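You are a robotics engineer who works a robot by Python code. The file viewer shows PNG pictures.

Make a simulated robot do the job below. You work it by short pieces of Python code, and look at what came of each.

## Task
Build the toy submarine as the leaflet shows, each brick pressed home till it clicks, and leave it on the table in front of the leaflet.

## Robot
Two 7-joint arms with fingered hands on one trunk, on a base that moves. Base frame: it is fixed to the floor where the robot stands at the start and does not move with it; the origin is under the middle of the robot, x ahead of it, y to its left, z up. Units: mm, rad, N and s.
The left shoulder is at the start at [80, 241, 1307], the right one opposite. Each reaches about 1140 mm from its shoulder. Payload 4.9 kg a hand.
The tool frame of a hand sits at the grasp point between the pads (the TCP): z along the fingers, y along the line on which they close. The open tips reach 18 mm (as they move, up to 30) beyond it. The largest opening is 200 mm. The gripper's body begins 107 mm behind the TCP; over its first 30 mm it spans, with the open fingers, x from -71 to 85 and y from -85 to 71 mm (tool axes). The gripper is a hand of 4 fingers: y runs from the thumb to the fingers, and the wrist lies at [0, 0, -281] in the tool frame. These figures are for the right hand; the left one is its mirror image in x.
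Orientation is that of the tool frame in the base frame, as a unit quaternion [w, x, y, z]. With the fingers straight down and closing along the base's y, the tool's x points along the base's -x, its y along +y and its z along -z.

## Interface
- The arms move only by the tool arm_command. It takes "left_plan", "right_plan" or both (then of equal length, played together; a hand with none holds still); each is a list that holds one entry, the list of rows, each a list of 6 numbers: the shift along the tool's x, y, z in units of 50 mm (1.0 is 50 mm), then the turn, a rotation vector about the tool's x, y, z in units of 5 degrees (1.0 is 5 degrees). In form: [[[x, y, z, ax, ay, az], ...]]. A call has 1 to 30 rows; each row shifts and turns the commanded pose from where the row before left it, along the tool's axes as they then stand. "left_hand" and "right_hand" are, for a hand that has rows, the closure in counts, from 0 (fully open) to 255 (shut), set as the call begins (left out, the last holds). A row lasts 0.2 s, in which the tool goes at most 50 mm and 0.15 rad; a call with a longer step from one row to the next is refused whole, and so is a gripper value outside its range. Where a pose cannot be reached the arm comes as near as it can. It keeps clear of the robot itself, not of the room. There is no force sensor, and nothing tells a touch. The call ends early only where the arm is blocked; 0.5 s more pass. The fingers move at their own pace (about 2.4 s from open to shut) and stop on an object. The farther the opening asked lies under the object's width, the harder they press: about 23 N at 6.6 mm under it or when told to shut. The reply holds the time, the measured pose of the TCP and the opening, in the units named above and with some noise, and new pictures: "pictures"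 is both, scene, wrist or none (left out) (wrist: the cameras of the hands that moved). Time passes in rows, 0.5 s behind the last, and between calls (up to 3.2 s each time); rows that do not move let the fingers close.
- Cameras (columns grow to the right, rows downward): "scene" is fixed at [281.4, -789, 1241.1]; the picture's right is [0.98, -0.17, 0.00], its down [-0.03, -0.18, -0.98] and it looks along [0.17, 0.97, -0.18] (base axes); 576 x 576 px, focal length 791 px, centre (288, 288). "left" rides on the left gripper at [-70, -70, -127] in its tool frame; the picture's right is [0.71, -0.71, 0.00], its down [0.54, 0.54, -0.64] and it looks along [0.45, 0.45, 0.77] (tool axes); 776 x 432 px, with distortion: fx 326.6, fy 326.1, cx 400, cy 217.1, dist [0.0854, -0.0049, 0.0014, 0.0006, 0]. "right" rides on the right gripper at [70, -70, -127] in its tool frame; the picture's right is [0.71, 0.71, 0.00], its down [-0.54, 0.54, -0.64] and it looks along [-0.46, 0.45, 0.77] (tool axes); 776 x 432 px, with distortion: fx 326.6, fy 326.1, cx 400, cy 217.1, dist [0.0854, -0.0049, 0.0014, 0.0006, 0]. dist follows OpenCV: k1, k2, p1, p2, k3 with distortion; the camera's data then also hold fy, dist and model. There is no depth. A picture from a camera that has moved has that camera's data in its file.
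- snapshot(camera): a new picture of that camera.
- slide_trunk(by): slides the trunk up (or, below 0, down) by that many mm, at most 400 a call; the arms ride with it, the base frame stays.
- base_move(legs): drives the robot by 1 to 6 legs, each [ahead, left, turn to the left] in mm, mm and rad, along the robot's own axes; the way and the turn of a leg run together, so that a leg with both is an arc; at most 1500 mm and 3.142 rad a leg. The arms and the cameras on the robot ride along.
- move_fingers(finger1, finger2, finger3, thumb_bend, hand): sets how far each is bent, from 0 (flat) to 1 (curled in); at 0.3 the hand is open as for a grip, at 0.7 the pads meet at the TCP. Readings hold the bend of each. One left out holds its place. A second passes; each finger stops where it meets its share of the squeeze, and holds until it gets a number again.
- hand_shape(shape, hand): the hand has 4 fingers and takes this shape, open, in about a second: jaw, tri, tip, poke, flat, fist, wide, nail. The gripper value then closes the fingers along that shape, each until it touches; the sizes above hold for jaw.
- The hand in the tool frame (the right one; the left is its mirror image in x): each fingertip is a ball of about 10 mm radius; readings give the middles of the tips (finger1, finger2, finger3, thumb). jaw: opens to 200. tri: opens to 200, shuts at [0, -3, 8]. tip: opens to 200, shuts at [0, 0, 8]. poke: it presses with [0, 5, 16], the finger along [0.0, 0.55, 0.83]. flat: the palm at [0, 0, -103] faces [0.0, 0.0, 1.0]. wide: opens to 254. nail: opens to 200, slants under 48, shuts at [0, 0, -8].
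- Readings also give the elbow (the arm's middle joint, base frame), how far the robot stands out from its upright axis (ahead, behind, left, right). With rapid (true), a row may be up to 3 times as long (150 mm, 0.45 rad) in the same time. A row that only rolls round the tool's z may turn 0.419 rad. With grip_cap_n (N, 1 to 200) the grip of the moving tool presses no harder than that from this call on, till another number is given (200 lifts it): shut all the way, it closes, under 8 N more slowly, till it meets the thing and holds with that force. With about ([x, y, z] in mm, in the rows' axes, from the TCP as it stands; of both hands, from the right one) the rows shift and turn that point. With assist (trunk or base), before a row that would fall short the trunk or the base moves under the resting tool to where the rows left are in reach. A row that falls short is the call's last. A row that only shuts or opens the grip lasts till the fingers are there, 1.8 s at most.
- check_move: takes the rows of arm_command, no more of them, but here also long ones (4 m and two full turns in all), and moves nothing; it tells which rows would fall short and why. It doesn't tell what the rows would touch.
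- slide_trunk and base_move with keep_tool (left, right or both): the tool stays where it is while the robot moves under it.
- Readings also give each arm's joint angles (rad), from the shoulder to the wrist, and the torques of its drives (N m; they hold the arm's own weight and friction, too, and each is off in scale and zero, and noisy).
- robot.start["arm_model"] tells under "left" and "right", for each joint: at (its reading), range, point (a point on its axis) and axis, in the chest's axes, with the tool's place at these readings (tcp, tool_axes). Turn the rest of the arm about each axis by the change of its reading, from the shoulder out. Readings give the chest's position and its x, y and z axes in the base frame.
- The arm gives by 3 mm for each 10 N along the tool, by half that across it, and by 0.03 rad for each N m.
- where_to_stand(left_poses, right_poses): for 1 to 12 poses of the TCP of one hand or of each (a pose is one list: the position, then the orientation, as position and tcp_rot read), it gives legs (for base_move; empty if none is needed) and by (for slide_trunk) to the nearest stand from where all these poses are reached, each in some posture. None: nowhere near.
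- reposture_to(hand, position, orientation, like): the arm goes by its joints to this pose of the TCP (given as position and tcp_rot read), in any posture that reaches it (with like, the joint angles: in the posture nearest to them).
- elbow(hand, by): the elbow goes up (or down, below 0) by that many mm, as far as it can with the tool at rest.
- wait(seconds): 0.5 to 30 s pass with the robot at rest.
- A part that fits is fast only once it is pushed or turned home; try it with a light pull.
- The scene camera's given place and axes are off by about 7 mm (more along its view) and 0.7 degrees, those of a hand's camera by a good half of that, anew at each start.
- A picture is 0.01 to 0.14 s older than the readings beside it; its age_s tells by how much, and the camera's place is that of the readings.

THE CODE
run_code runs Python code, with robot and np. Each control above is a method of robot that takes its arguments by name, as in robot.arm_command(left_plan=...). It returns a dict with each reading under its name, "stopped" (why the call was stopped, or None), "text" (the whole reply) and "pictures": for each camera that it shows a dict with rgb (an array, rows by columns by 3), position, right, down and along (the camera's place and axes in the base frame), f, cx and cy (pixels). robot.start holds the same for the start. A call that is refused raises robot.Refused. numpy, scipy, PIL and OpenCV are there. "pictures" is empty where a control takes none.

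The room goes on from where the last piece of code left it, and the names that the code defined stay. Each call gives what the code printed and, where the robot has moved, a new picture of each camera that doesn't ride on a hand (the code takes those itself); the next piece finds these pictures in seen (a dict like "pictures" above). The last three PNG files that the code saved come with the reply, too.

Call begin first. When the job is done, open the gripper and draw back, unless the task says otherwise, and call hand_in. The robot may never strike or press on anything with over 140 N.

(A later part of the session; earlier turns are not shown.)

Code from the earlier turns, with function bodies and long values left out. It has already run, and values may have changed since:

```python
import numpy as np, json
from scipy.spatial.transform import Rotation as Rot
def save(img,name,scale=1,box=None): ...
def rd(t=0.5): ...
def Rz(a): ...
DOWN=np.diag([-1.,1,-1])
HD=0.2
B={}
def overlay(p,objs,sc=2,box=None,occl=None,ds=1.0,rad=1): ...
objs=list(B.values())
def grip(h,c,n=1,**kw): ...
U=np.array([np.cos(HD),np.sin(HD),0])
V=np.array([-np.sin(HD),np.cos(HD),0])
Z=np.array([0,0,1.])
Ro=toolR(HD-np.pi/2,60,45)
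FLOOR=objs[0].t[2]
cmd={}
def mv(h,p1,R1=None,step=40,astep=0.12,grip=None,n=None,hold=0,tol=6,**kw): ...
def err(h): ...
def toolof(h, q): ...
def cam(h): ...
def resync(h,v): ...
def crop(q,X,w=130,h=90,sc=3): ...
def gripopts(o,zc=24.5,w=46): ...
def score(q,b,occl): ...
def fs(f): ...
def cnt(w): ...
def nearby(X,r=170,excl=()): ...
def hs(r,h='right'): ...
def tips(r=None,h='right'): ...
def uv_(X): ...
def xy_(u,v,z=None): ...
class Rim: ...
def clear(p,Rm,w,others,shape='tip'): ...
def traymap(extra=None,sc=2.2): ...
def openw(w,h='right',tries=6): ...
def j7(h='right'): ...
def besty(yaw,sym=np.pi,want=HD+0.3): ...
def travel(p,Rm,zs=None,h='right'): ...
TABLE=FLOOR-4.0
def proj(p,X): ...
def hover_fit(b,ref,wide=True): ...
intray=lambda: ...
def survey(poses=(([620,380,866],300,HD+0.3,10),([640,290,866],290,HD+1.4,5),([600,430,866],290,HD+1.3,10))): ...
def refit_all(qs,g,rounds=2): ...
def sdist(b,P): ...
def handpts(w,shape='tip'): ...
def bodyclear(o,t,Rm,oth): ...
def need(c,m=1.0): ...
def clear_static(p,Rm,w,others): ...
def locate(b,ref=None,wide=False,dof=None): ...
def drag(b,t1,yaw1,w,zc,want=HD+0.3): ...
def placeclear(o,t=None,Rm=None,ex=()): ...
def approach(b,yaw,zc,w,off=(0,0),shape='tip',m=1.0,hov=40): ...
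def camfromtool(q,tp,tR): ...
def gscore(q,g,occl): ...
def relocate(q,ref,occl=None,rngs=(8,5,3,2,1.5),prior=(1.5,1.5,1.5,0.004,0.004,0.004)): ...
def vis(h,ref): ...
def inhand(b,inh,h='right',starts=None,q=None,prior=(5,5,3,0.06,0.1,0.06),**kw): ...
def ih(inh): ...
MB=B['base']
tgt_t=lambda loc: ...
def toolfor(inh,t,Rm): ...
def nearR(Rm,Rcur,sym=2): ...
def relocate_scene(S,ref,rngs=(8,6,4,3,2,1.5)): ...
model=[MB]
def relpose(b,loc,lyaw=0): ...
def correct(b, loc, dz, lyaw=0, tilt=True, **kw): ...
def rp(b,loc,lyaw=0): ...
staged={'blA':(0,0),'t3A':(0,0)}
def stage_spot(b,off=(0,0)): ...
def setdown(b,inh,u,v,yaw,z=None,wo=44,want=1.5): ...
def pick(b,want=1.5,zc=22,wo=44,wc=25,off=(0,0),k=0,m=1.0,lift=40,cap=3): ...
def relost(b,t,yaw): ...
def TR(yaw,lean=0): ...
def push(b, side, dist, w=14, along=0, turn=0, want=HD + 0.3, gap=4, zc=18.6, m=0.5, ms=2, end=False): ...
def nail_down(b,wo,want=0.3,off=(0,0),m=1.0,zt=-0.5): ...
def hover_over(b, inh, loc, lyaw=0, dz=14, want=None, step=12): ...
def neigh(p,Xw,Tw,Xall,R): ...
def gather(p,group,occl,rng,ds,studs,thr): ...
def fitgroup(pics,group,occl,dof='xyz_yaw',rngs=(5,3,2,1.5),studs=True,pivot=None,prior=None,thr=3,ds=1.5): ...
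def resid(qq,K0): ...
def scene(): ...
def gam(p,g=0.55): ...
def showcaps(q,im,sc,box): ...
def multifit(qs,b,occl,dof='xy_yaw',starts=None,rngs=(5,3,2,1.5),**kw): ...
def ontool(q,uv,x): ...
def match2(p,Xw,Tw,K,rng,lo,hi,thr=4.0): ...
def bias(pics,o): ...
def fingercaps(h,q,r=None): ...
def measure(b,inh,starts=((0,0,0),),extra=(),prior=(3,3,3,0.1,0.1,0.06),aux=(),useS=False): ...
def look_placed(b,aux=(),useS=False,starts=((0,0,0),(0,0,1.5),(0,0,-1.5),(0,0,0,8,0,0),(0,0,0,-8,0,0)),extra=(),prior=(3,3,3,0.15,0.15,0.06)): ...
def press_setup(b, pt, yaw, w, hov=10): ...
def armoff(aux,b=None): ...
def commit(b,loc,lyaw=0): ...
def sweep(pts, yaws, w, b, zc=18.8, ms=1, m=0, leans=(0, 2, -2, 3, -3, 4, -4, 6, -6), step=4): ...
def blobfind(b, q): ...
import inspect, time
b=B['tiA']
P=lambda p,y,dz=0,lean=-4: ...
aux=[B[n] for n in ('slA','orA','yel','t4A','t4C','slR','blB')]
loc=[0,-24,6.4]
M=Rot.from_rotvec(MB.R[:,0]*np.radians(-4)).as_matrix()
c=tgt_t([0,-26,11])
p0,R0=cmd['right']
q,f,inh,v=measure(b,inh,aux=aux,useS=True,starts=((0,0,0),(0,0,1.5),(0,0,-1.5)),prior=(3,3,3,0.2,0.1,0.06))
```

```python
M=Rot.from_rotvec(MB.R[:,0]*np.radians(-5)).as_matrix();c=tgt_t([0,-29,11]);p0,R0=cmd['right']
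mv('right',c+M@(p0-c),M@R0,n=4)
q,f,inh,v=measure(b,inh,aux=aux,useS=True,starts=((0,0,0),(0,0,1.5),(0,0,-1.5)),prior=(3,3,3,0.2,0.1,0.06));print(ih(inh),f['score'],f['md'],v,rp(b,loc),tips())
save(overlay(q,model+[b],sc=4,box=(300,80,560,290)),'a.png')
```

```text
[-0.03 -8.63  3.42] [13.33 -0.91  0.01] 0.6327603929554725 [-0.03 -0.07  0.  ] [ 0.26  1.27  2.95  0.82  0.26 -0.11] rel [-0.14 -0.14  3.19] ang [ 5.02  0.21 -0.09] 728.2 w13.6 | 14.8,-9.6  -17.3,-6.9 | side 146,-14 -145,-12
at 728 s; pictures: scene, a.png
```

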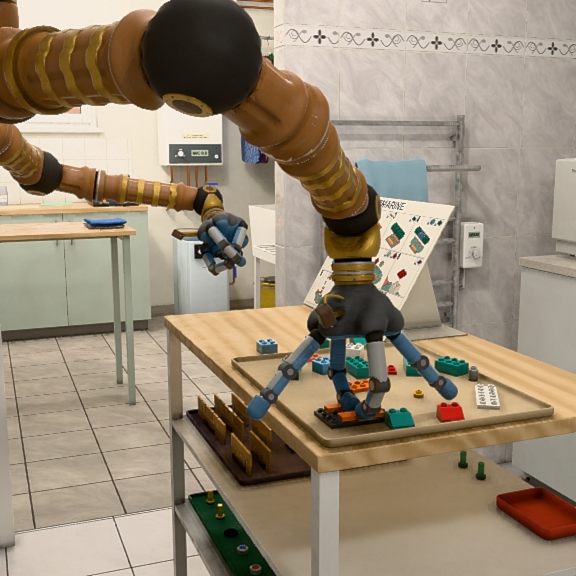

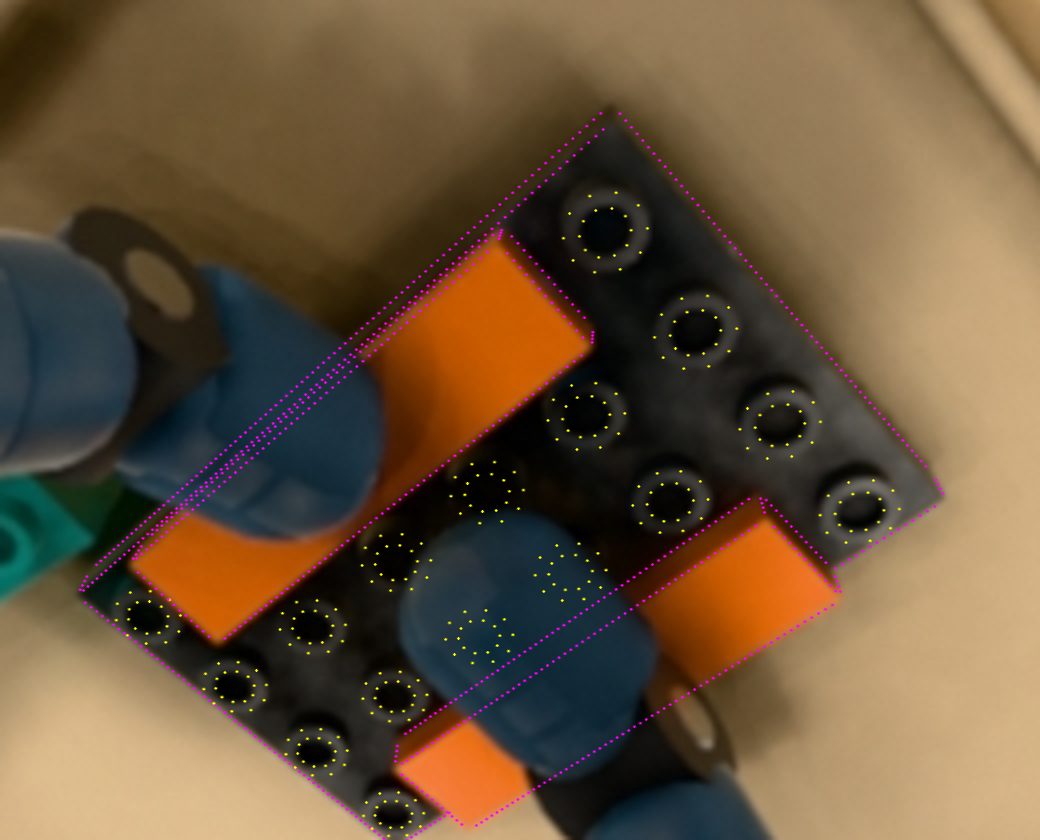

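```python
grip('right',cnt(21),2,grip_cap_n=10);print(tips());rd();print(tips())
inh0=inh
q,f,inh,v=measure(b,inh,aux=aux,useS=True,starts=((0,0,0),(0,-3,0),(0,3,0),(0,-6,0)),prior=(3,5,3,0.2,0.1,0.06));print(ih(inh),f['score'],f['md'],f['ms'],v,rp(b,loc),tips())
save(overlay(q,model+[b],sc=4,box=(300,80,560,290)),'a.png')
```

```text
729.3 w23.0 | 19.0,-10.6  -21.0,-6.9 | side 146,-14 -145,-12
729.9 w22.1 | 18.7,-8.6  -20.6,-7.6 | side 146,-14 -145,-12
[-0.56 -4.23  3.4 ] [17.17 -1.2   0.19] 0.7347064422238461 [0.07 1.1  0.  ] 0.33328988384205205 [ 0.45 -1.1   3.58  0.71  0.53 -0.21] rel [-0.95  0.8   3.19] ang [ 8.81  0.1  -1.34] 729.9 w22.1 | 18.7,-8.6  -20.6,-7.6 | side 146,-14 -145,-12
at 730 s; pictures: scene, a.png
```

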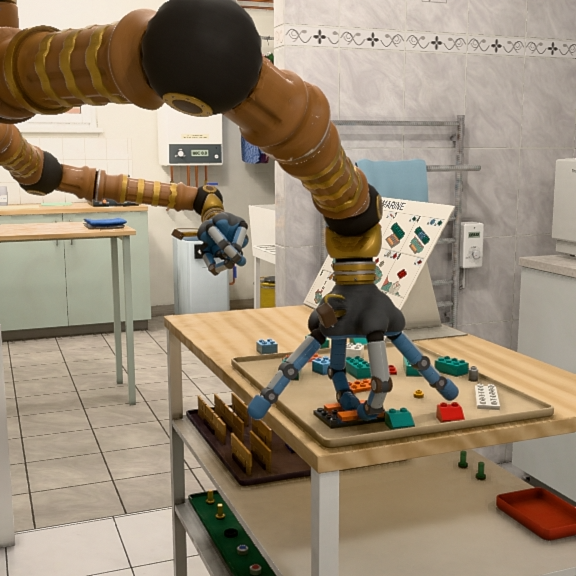

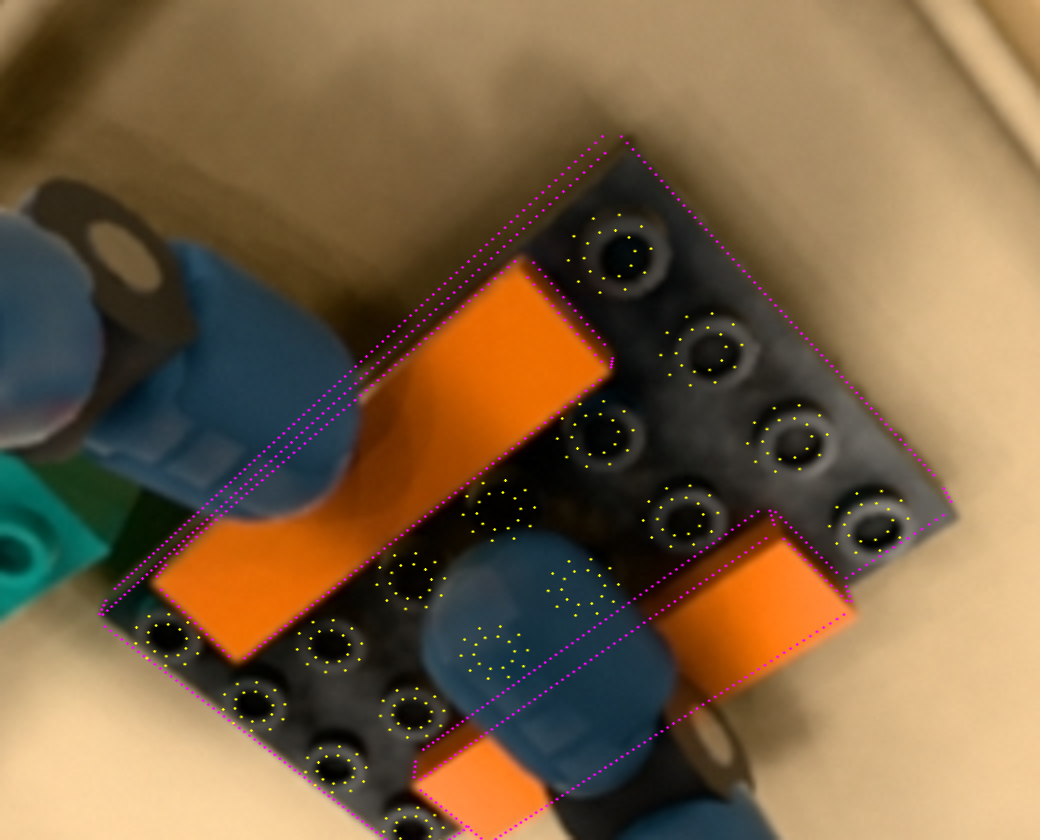

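```python
p0,R0=cmd['right'];mv('right',p0+[0,0,1.5])
grip('right',cnt(32),2);print(tips());rd();print(tips())
mv('right',cmd['right'][0]+[0,0,4],step=2);mv('right',cmd['right'][0]+[0,0,10],step=4)
q,f0=relocate(cam('right'),aux,model+[b])
g=model+[b];best=None;t0=[(o.t.copy(),o.R.copy()) for o in g]
for dy in (0,2,4,6):
    for o,(t,R_) in zip(g,t0): o.t=t+V*dy;o.R=R_.copy()
    fitgroup([q],model,g,'xy_yaw');s=gscore(q,model,g)
    if best is None or s>best[0]: best=(s,[(o.t.copy(),o.R.copy()) for o in g])
for o,(t,R_) in zip(g,best[1]): o.t,o.R=t,R_
b.t=tgt_t(loc)+[0,0,3];b.R=nearR(MB.R,b.R,2)
q,f=look_placed(b,aux,useS=True);print(best[0],fs(f),rp(b,loc))
save(overlay(q,model+[b],sc=4,box=(300,80,560,290)),'a.png')
```

```text
731.7 w34.1 | 28.5,-7.4  -26.3,-8.1 | side 146,-14 -145,-12
732.2 w34.1 | 28.5,-7.4  -26.3,-8.1 | side 146,-14 -145,-12
0.17853596232585725 d [-1.61 -0.03  2.68] rot [6.02 3.98 1.81] n 138 med 0.25 sc 0.33 sd [0.22 0.67 0.34 2.16 0.75 1.5 ] rel [-1.61  0.35  5.68] ang [6.65 2.81 2.06]
at 734 s; pictures: scene, a.png
```

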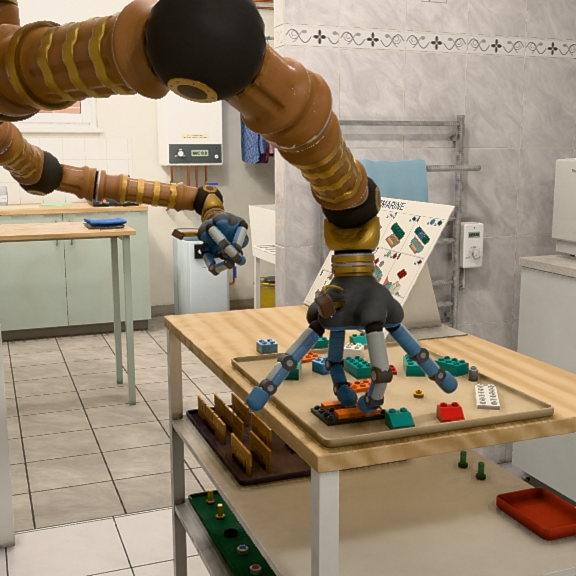

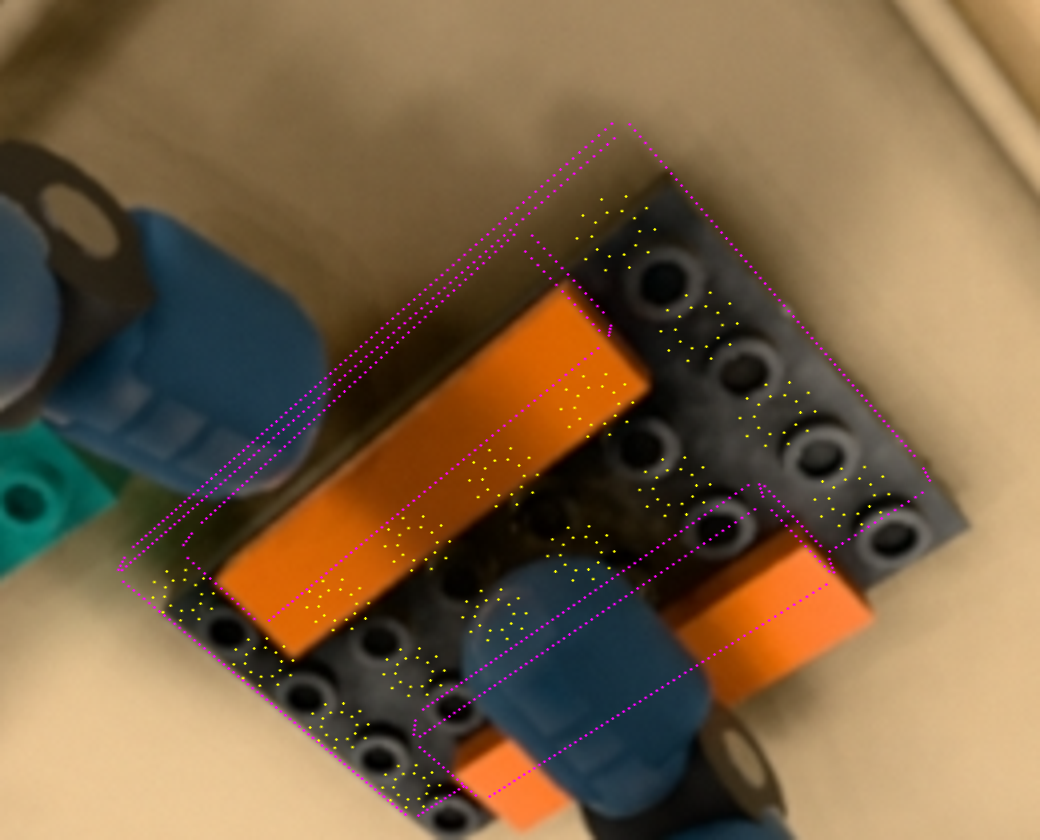

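```python
def moveg(g,t0,d,yaw):
    c=t0[0][0];M=Rz(yaw)
    for o,(t,R_) in zip(g,t0): o.t=c+d+M@(t-c);o.R=M@R_
def findmodel(qs,g=None,rng=10,stp=4,yaws=(0,),occl=None):
    g=g or model;occl=occl or g;t0=[(o.t.copy(),o.R.copy()) for o in g];best=None
    for dx in np.arange(-rng,rng+.1,stp):
        for dy in np.arange(-rng,rng+.1,stp):
            for a in yaws:
                moveg(g,t0,np.array([dx,dy,0]),np.radians(a))
                try: fitgroup(qs,g,occl,'xy_yaw',rngs=(6,3,1.5),ds=3)
                except np.linalg.LinAlgError: continue
                s=np.mean([gscore(q,g,occl) for q in qs])
                if best is None or s>best[0]: best=(s,[(o.t.copy(),o.R.copy()) for o in g])
    for o,(t,R_) in zip(g,best[1]): o.t,o.R=t,R_
    fitgroup(qs,g,occl,'xy_yaw',rngs=(2,1.5,1.5))
    return np.mean([gscore(q,g,occl) for q in qs]),g[0].t-t0[0][0]
b.t=tgt_t(loc)+[0,0,3];b.R=nearR(MB.R,b.R,2)
t=time.time();print(findmodel([q],model+[b],rng=12),time.time()-t)
q,f=look_placed(b,aux,useS=True);print(fs(f),rp(b,loc),uv_(MB.t),np.degrees(MB.yaw))
save(overlay(q,model+[b],sc=4,box=(300,80,560,290)),'a.png')
```

```text
(np.float64(0.442829895262509), array([-1.7,  8.7,  0. ])) 7.065811634063721
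d [ 1.05  0.46 -0.59] rot [7.12 3.99 0.76] n 220 med 0.14 sc 0.60 sd [0.17 0.16 0.3  1.84 0.69 0.35] rel [1.06 0.13 2.41] ang [7.72 2.63 0.69] [ 93.66 108.91] 10.515787818159454
at 734 s; pictures: a.png
```

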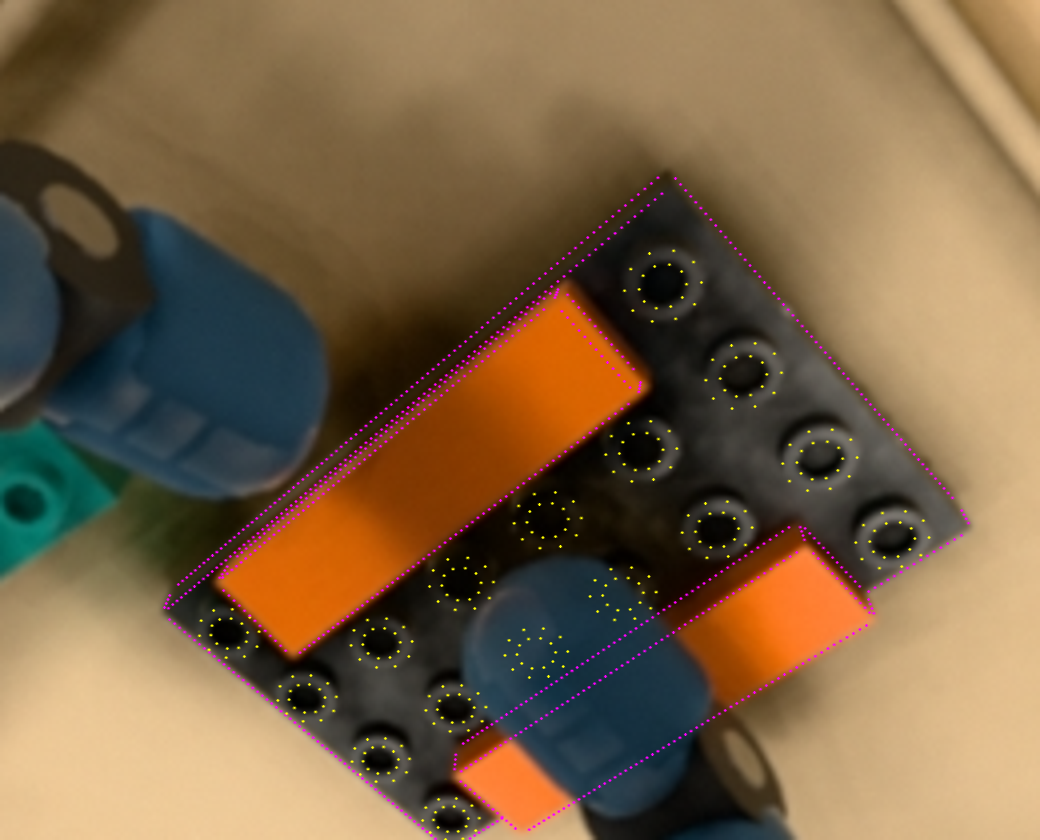

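```python
def pstep(b,loc,dz,lyaw=0,aux=(),useS=True,v0=None,starts=((0,0,0),(0,0,1.5),(0,0,-1.5))):
    mv('right',cmd['right'][0]-[0,0,dz],step=2,tol=25)
    q,f=look_placed(b,aux,useS,starts=starts);tp,tR=toolof('right',q);v=tp-cmd['right'][0]
    print('tcp %.1f give %s'%(tp[2]-MB.t[2],v),rp(b,loc,lyaw),'sc %.2f'%f['score'],tips());return q
b.t=tgt_t(loc)+[0,0,3];b.R=nearR(MB.R,b.R,2)
Rm=press_setup(b,[0,-24,12.8+3],besty(MB.yaw+np.pi/2,want=1.5),22,hov=8)
v=armoff(aux,b);print(v);resync('right',v)
mv('right',tgt_t([0,-24,12.8+3+17+3]),Rm,step=3)
q,f=look_placed(b,aux,True);print(fs(f),rp(b,loc))
q=pstep(b,loc,4,aux=aux);q=pstep(b,loc,2,aux=aux)
save(overlay(q,model+[b],sc=4,box=(280,80,540,290)),'a.png')
```

```text
[-2.03 -0.68 -1.16 -0.3   0.15 -0.08]
d [-0.14  0.07 -0.19] rot [4.9  1.7  0.15] n 188 med 0.13 sc 0.63 sd [0.32 0.15 0.3  1.44 0.99 0.49] rel [-0.08 -0.05  2.81] ang [5.13 0.78 0.16]
tcp 33.2 give [0.09 0.45 1.38] rel [-0.03 -0.22  3.17] ang [ 0.14  0.6  -0.03] sc 0.66 747.0 w22.9 | 20.7,8.2  -20.8,9.6 | side 145,-13 -146,-13
tcp 33.4 give [0.49 0.59 3.61] rel [ 0.05 -0.22  3.08] ang [-0.34  0.29 -0.01] sc 0.65 747.8 w21.0 | 20.4,8.9  -20.1,7.6 | side 145,-13 -146,-13
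at 748 s; pictures: scene, a.png
```

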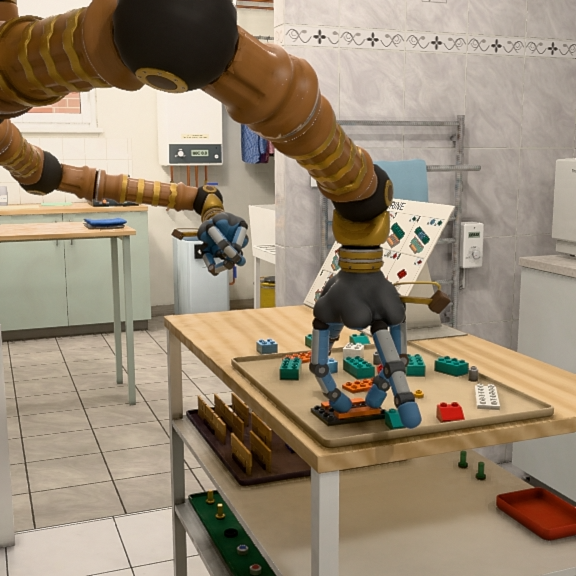

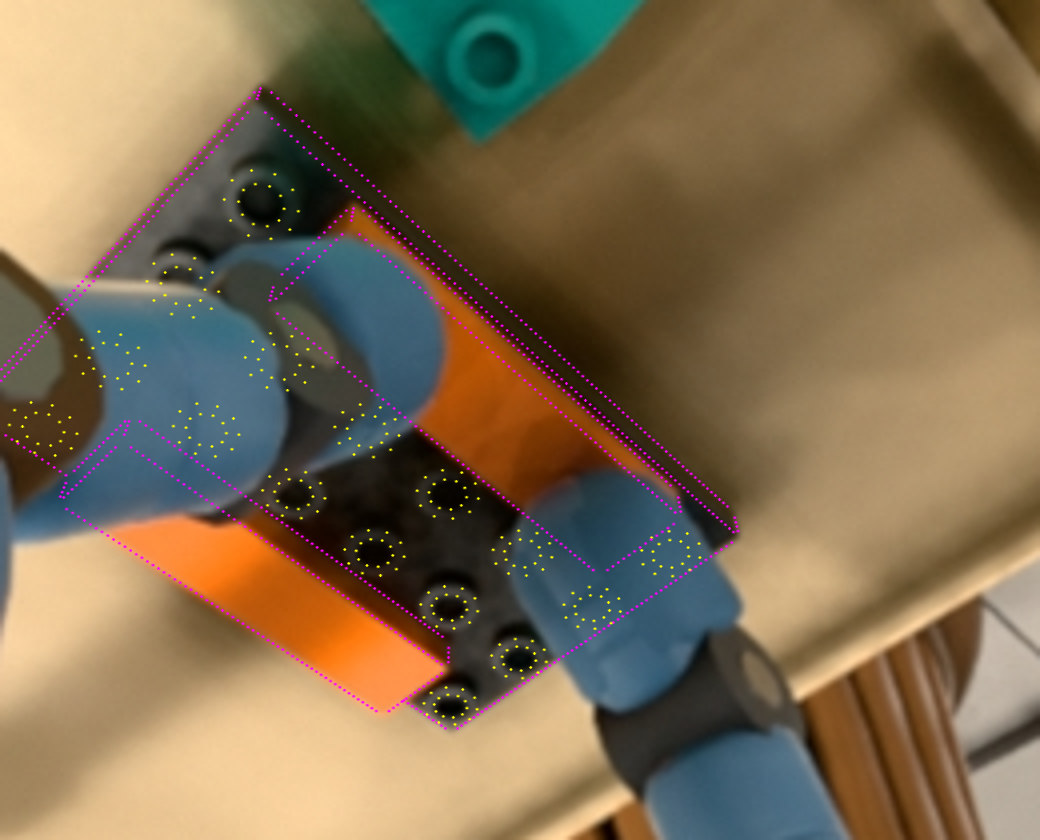

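```python
q=pstep(b,loc,2,aux=aux);q=pstep(b,loc,2,aux=aux)
save(overlay(q,model+[b],sc=4,box=(280,80,540,290)),'a.png')
```

```text
tcp 31.9 give [0.48 0.4  4.08] rel [-0.14 -0.22  1.53] ang [ 0.57  0.07 -0.08] sc 0.60 748.5 w21.5 | 19.5,8.4  -20.1,7.6 | side 145,-13 -146,-13
tcp 30.4 give [0.41 0.38 4.57] rel [-0.05 -0.11  0.16] ang [ 0.3   0.04 -0.09] sc 0.63 749.2 w21.5 | 19.5,8.4  -20.1,7.6 | side 145,-13 -146,-13
at 749 s; pictures: scene, a.png
```

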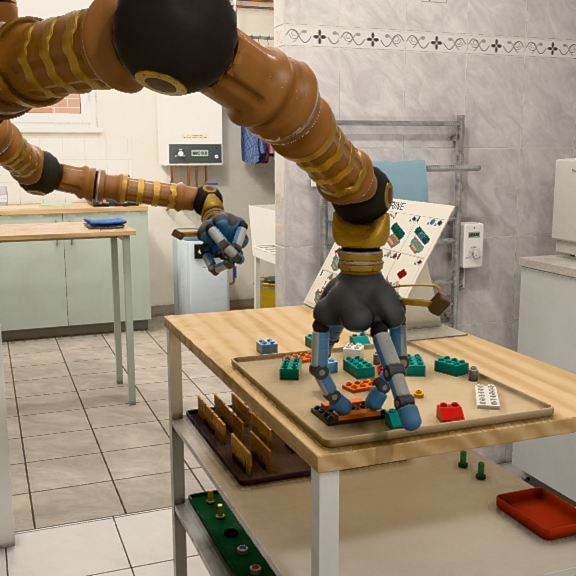

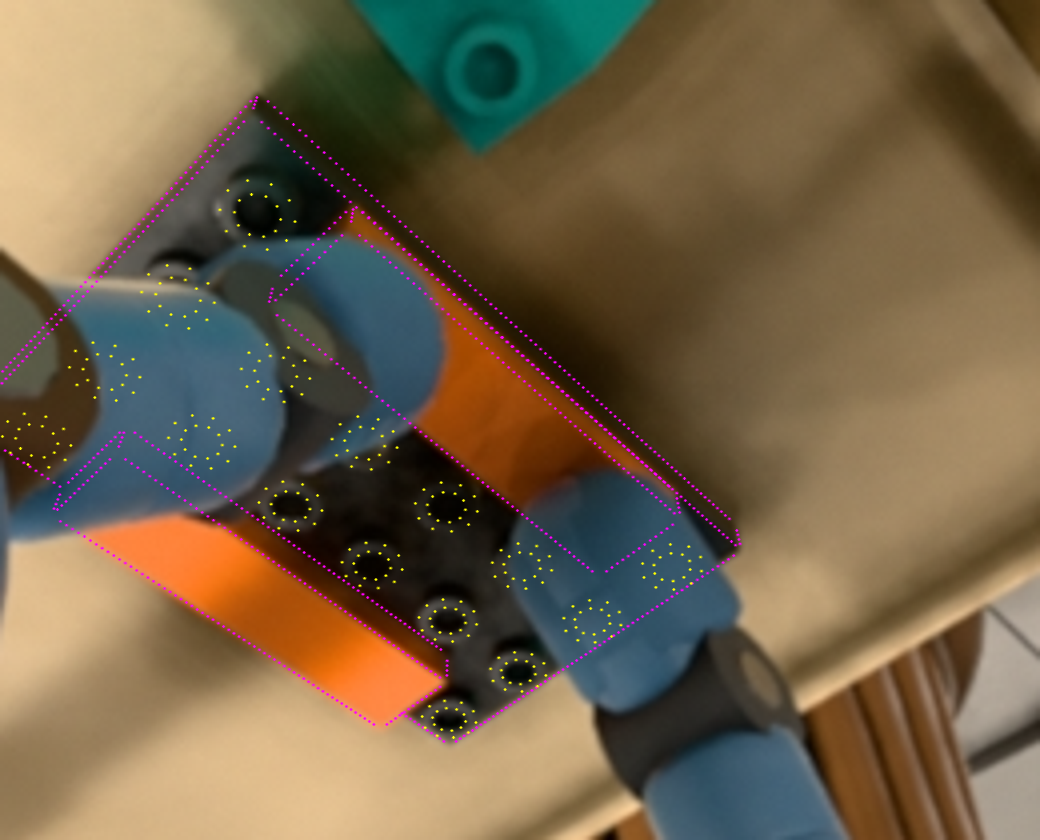

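```python
q=pstep(b,loc,3.5,aux=aux)
mv('right',cmd['right'][0]+[0,0,12],step=4,tol=10);mv('right',cmd['right'][0]+[0,0,25],step=12)
q,f=look_placed(b,aux,True);print(fs(f),rp(b,loc))
commit(b,loc);print([o.name for o in model],uv_(MB.t),np.degrees(MB.yaw))
save(overlay(q,model,sc=4,box=(280,60,540,270)),'a.png')
```

```text
tcp 29.7 give [0.59 0.48 7.36] rel [ 0.01 -0.11  0.13] ang [ 0.32  0.2  -0.02] sc 0.62 750.1 w24.8 | 21.0,6.5  -19.7,6.5 | side 145,-13 -146,-13
d [-3.51 -0.76  0.1 ] rot [ 1.79  0.13 -0.07] n 233 med 0.11 sc 0.74 sd [0.36 0.12 0.23 1.1  0.78 0.42] rel [-2.99 -0.    0.23] ang [ 2.11 -0.    0.04]
['base', 'tiB', 'tiA'] [ 93.08 108.42] 10.34095580709579
at 752 s; pictures: scene, a.png
```

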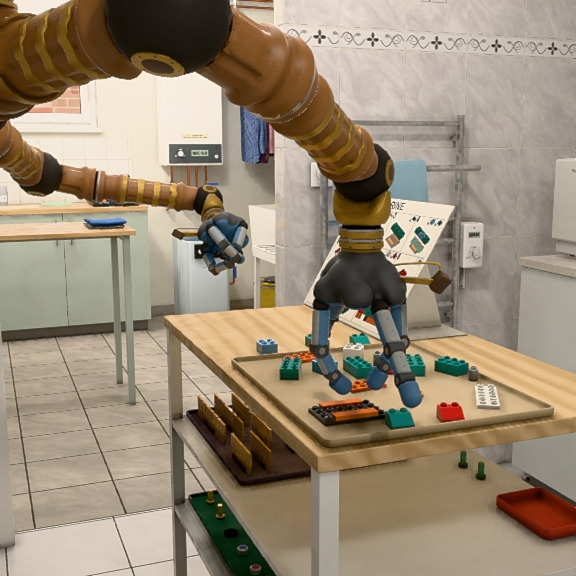

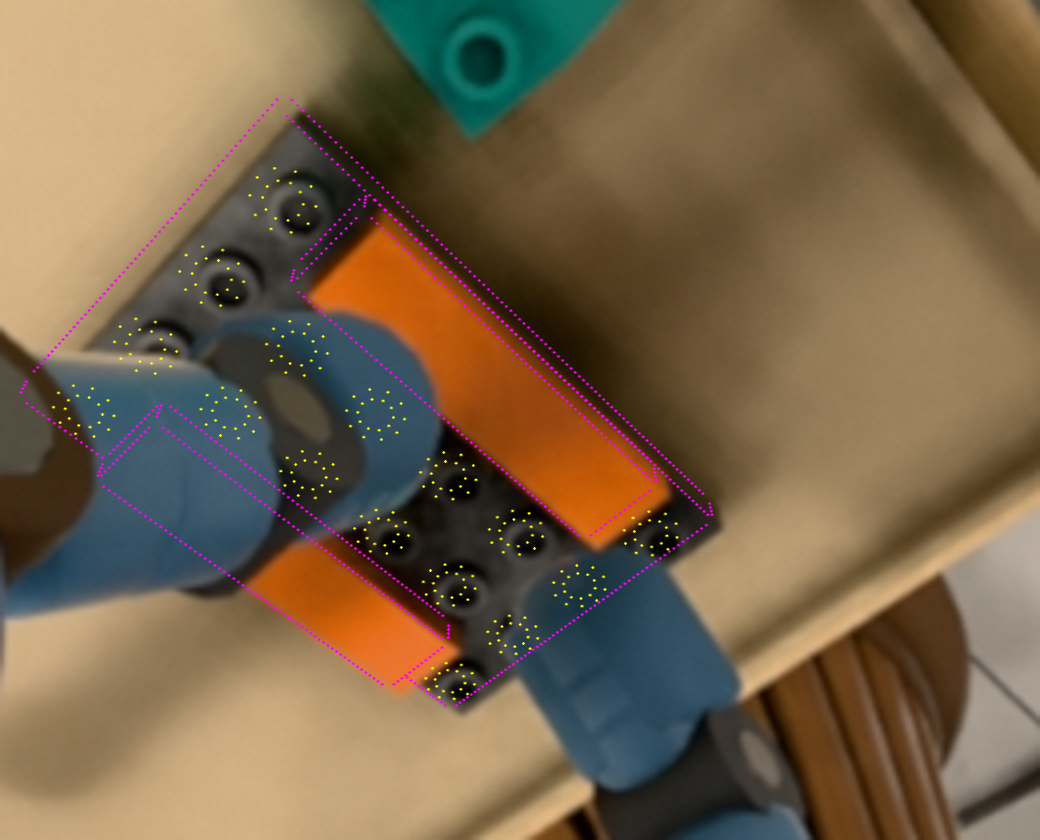

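```python
print(findmodel([q],rng=4))
q,f=look_placed(b,aux,True);print(fs(f),rp(b,loc));commit(b,loc)
SITE=xy_(150,690,TABLE)
mv('left',SITE+V*230+U*20+Z*100,Ro)
rest=lambda:[o for o in objs if o not in model]
Rg=Rz(besty(MB.yaw,want=0.3))@DOWN
travel(MB.t+[0,0,60],Rg);openw(76)
v=armoff(aux);print(v);resync('right',v)
print(clear(MB.t+[0,0,18.3],Rg,76,rest()),uv_(MB.t))
q=cam('right');q,f0=relocate(q,aux,objs);save(overlay(q,objs,sc=1.8),'a.png')
```

```text
(np.float64(0.5569056801224418), array([-2.97, -0.56,  0.  ]))
d [-0.06  0.01  0.19] rot [ 1.86  0.22 -0.05] n 235 med 0.10 sc 0.74 sd [0.35 0.12 0.23 1.09 0.77 0.4 ] rel [-0.09  0.01  0.19] ang [ 1.87 -0.12 -0.09]
[ 1.32  1.21  1.52  0.16  0.07 -0.1 ]
[(19.8, 'slA'), (21.0, 'yel')] [ 89.78 108.85]
at 761 s; pictures: scene, a.png
```

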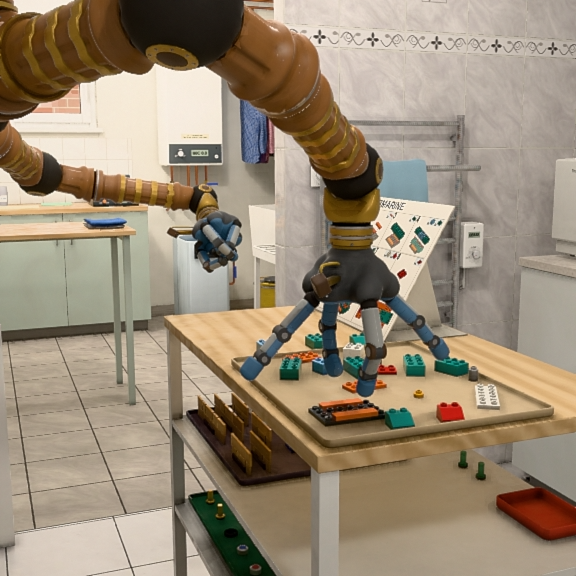

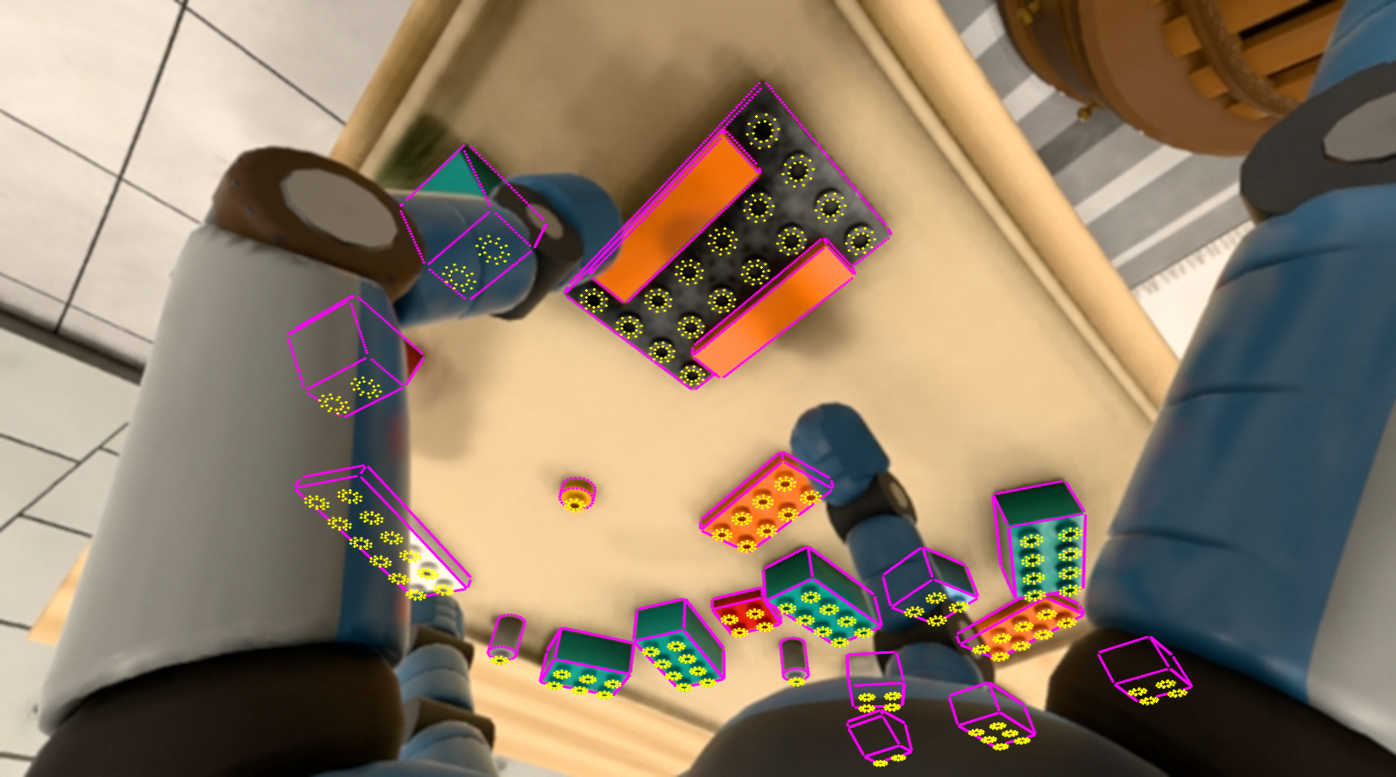

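```python
def heldmodel(ing,q=None,dzs=(0,-3,-10)):
    q=q or cam('right');
    if aux: q,f0=relocate(q,aux,objs)
    tp,tR=toolof('right',q);best=None
    for dz in dzs:
        for o,(t,R_) in zip(model,ing): o.t=tp+tR@t+[0,0,dz];o.R=tR@R_
        try: fitgroup([q],model,model,'all',prior=(3,3,3,0.1,0.1,0.06))
        except np.linalg.LinAlgError: continue
        s=gscore(q,model,model)
        if best is None or s>best[0]: best=(s,[(o.t.copy(),o.R.copy()) for o in model])
    for o,(t,R_) in zip(model,best[1]): o.t,o.R=t,R_
    return q,best[0],[(tR.T@(o.t-tp),tR.T@o.R) for o in model]
Rg=Rz(besty(MB.yaw,want=0.3))@DOWN
mv('right',MB.t+[0,0,30],Rg,step=10);v=armoff(aux);print(v);resync('right',v)
pg=MB.t+[0,0,18.2];mv('right',pg,Rg,step=4);print(tips())
ing=[(Rg.T@(o.t-pg),Rg.T@o.R) for o in model]
grip('right',cnt(54),2,grip_cap_n=3);print(tips());rd();print(tips());rd();print(tips())
mv('right',pg+[0,0,10],step=3)
q,s,ing=heldmodel(ing);print(s,ih(ing[0]),MB.t[2]-FLOOR,tips())
save(overlay(q,model,sc=1.8),'a.png')
```

```text
[-0.41 -0.95 -0.48  0.16  0.29  0.04]
762.9 w75.2 | 46.6,8.4  -48.0,7.8 | side 145,-13 -146,-14
763.8 w59.6 | 39.6,8.0  -38.1,7.9 | side 138,-6 -143,-10
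764.3 w59.0 | 38.3,6.5  -37.2,6.4 | side 141,-8 -139,-7
764.8 w58.9 | 38.3,6.5  -37.2,6.4 | side 135,-4 -133,-3
0.6688834020244643 [ 1.29 -1.11 17.01] [-0.09 -0.52  0.04] 10.773811040976966 766.1 w58.9 | 38.3,6.5  -37.2,6.4 | side 132,-3 -133,-3
at 766 s; pictures: scene, a.png
```

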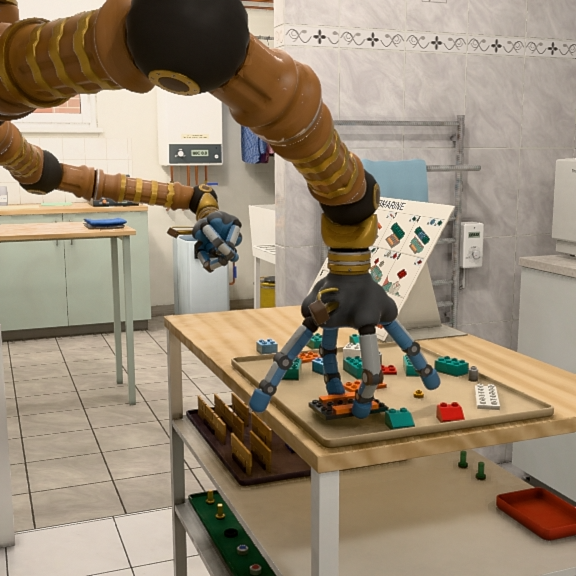

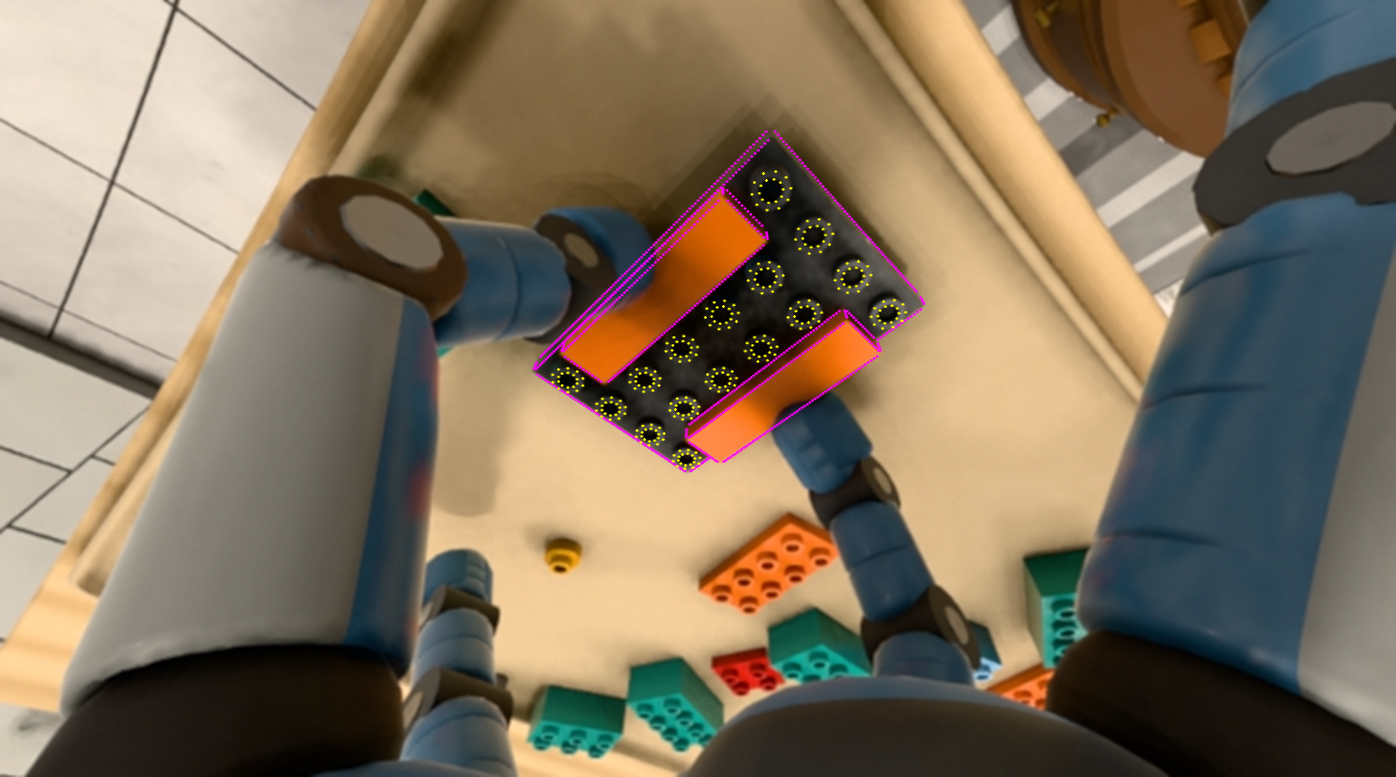

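```python
mv('right',pg+[0,0,38],step=6)
Rs=Rz(HD)@DOWN
p1=SITE-Rs@ing[0][0];p1[2]=cmd['right'][0][2]
mv('right',cmd['right'][0]+(p1-cmd['right'][0])*0.03,step=6)
mv('right',p1+(cmd['right'][0]-p1)*0.03,Rs,step=20);mv('right',p1,step=6);print(tips())
mv('right',SITE-Rs@ing[0][0]+[0,0,10],step=6)
aux_t=aux;aux=[]
q,s,ing=heldmodel(ing,dzs=(0,));print(s,ih(ing[0]),MB.t[2]-TABLE,tips(),[err('right') for i in range(3)])
L=cam('left');save(overlay(L,model,sc=1.8),'b.png')
save(overlay(q,objs,sc=1.8),'a.png')
```

```text
775.9 w58.9 | 38.3,6.5  -37.2,6.4 | side 132,-3 -132,-2
0.6767765133260156 [ 1.15 -1.2  16.99] [-0.14 -0.81  0.06] 9.199791283797367 778.4 w58.9 | 38.3,6.5  -37.2,6.4 | side 132,-3 -132,-2 [array([ 2.33,  0.31, -0.08,  0.03, -0.34, -0.09]), array([ 2.33,  0.31, -0.08,  0.03, -0.34, -0.09]), array([ 2.33,  0.31, -0.08,  0.03, -0.34, -0.09])]
at 778 s; pictures: scene, b.png, a.png
```

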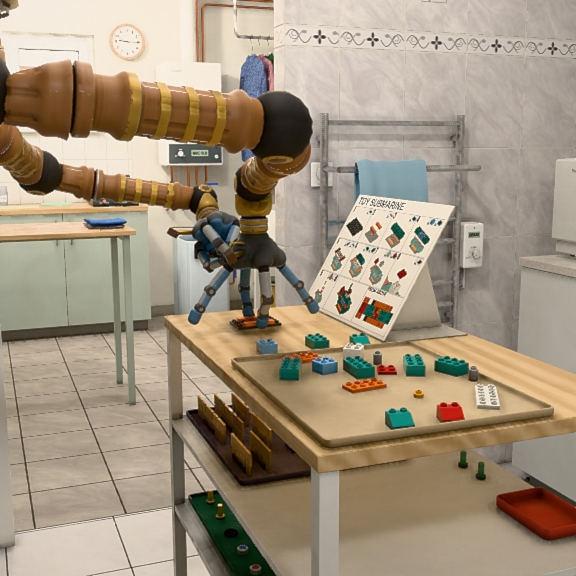

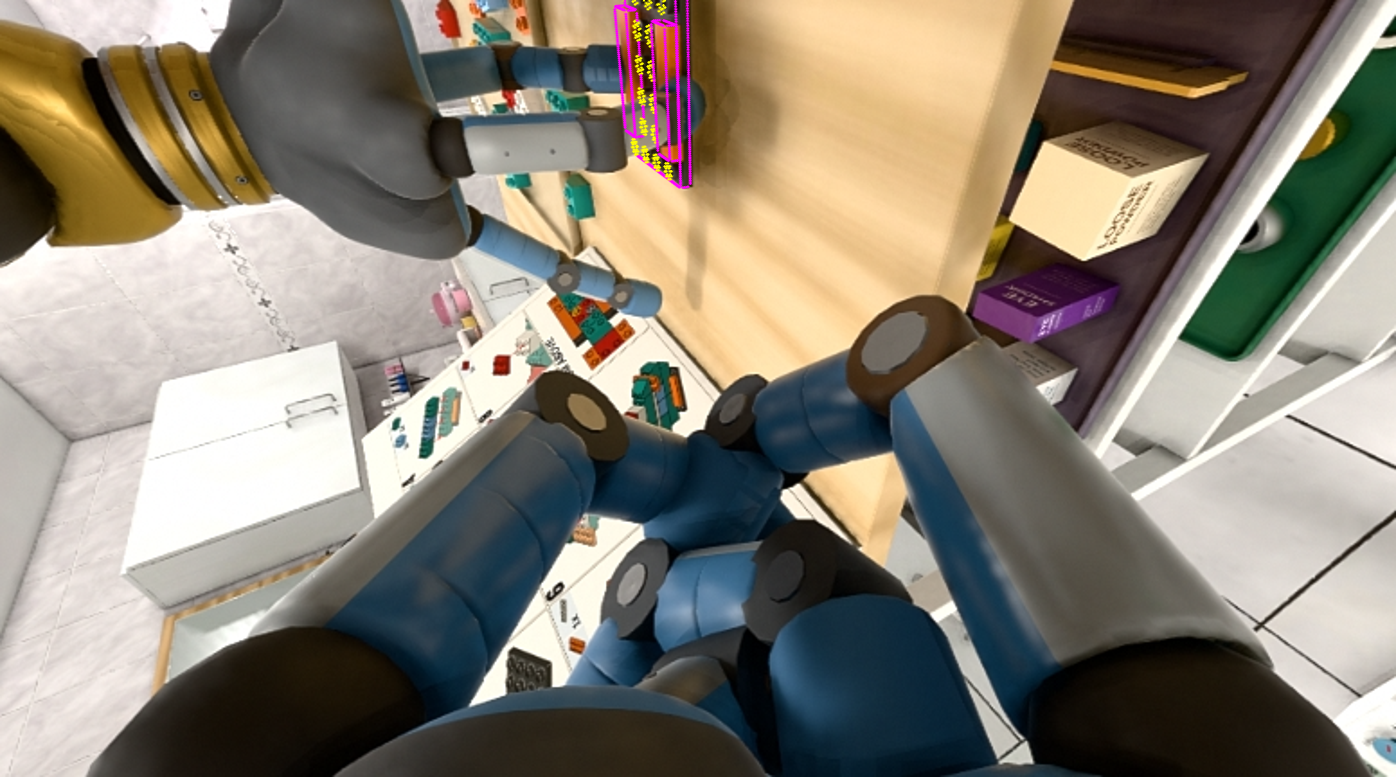

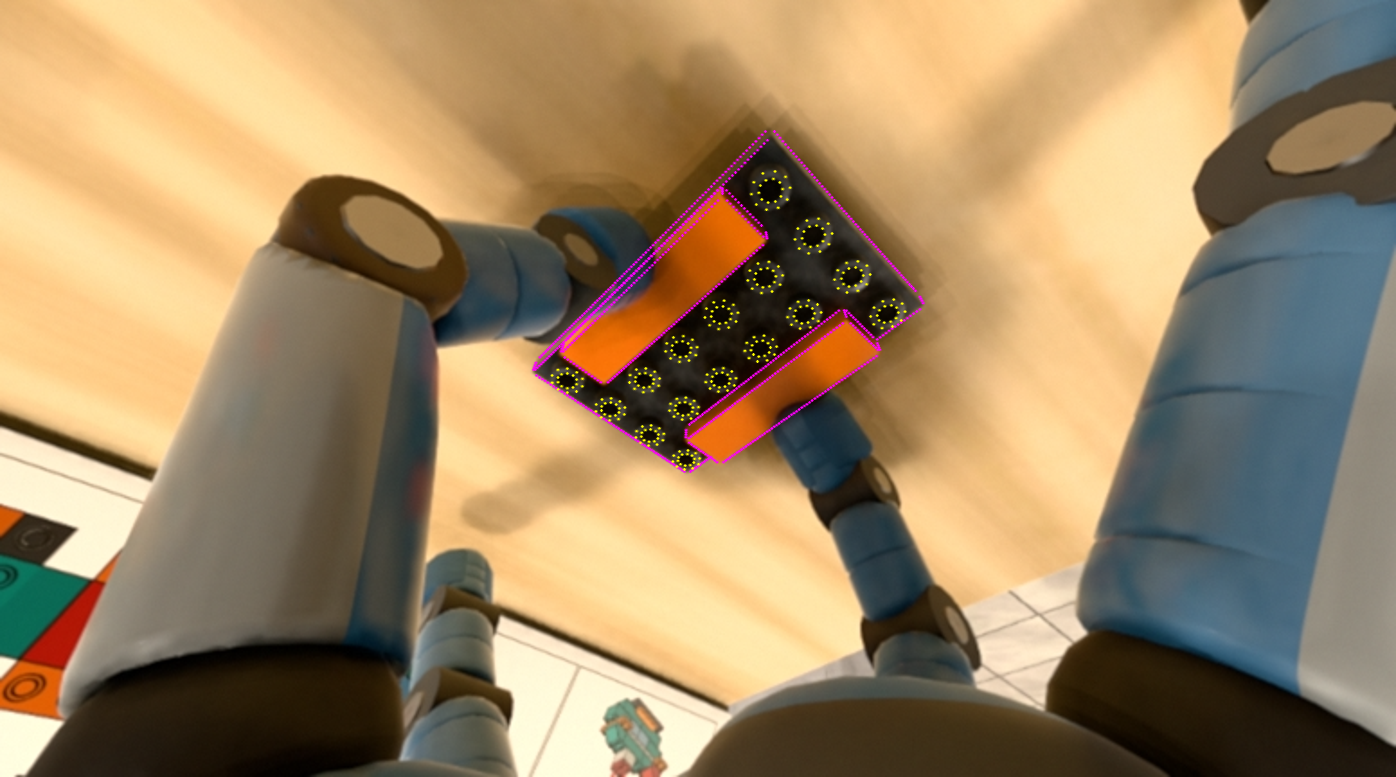

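```python
mv('right',cmd['right'][0]-[0,0,9.3],step=2.5);print(tips(),err('right'))
openw(78);mv('right',cmd['right'][0]+[0,0,45],step=10)
c0,R0=MB.t.copy(),MB.R.copy();Rn=Rz(MB.yaw);c1=np.array([c0[0],c0[1],TABLE])
for o in model: o.t=c1+Rn@R0.T@(o.t-c0);o.R=Rn@R0.T@o.R
q=cam('right');print(findmodel([q],rng=0));print(uv_(MB.t),np.degrees(MB.yaw-HD))
L=cam('left');print(uv_(L['position']),L['position'][2]-TABLE, L['along'],proj(L,np.array([MB.t])))
```

```text
779.7 w58.9 | 38.3,6.5  -37.2,6.4 | side 132,-3 -132,-2 [ 0.63  0.81  0.32  0.03 -0.34 -0.09]
(np.float64(0.4522633358751641), array([-2.36, -0.1 ,  0.  ]))
[149.67 689.91] -0.0927230990095188
[  65.47 1031.68] 167.1313282597074 [ 0.76 -0.52 -0.38] [[376.49  42.28]]
at 783 s; pictures: scene
```

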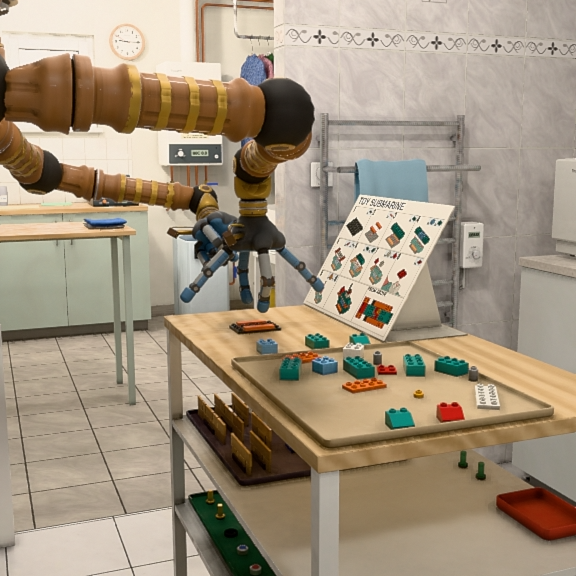

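```python
mv('left',SITE+V*235-U*55+Z*100,Ro)
L=cam('left');L,f=relocate(L,model,model);print(f['score']);save(overlay(L,model,sc=1.8),'a.png')
for n in ('t4A','t4B','t4C','t3B','blB','slA','slR','w2'): gripopts(B[n],zc=21,w=42)
print(staged)
```

```text
0.8219691086074542
t4A 0 [(-1.3, 'blB'), (0.1, 'rim')]
t4B 0 [(-12.0, 't3B'), (1.4, 'yel')]
t4C 0 [(-7.0, 'red'), (6.8, 'rim')]
t3B 0 [(-6.8, 'rim'), (5.8, 'rim')]
blB 0 [(-4.1, 't4C'), (-1.4, 'orA')]
blB 1 [(11.0, 't4C'), (2.0, 'rim')]
slA 0 [(7.0, 'slR'), (16.0, 'orA')]
slA 1 [(-7.0, 'rim'), (0.3, 'rim')]
slR 0 [(5.1, 'rim'), (8.3, 'yel')]
slR 1 [(-6.7, 'rim'), (2.1, 'rim')]
w2 0 [(6.3, 'rim'), (-0.8, 'blA')]
w2 1 [(12.2, 'rim'), (-8.4, 'slB')]
{'blA': (0, 0), 't3A': (0, 0), 'slB': 0}
at 784 s; pictures: scene, a.png
```

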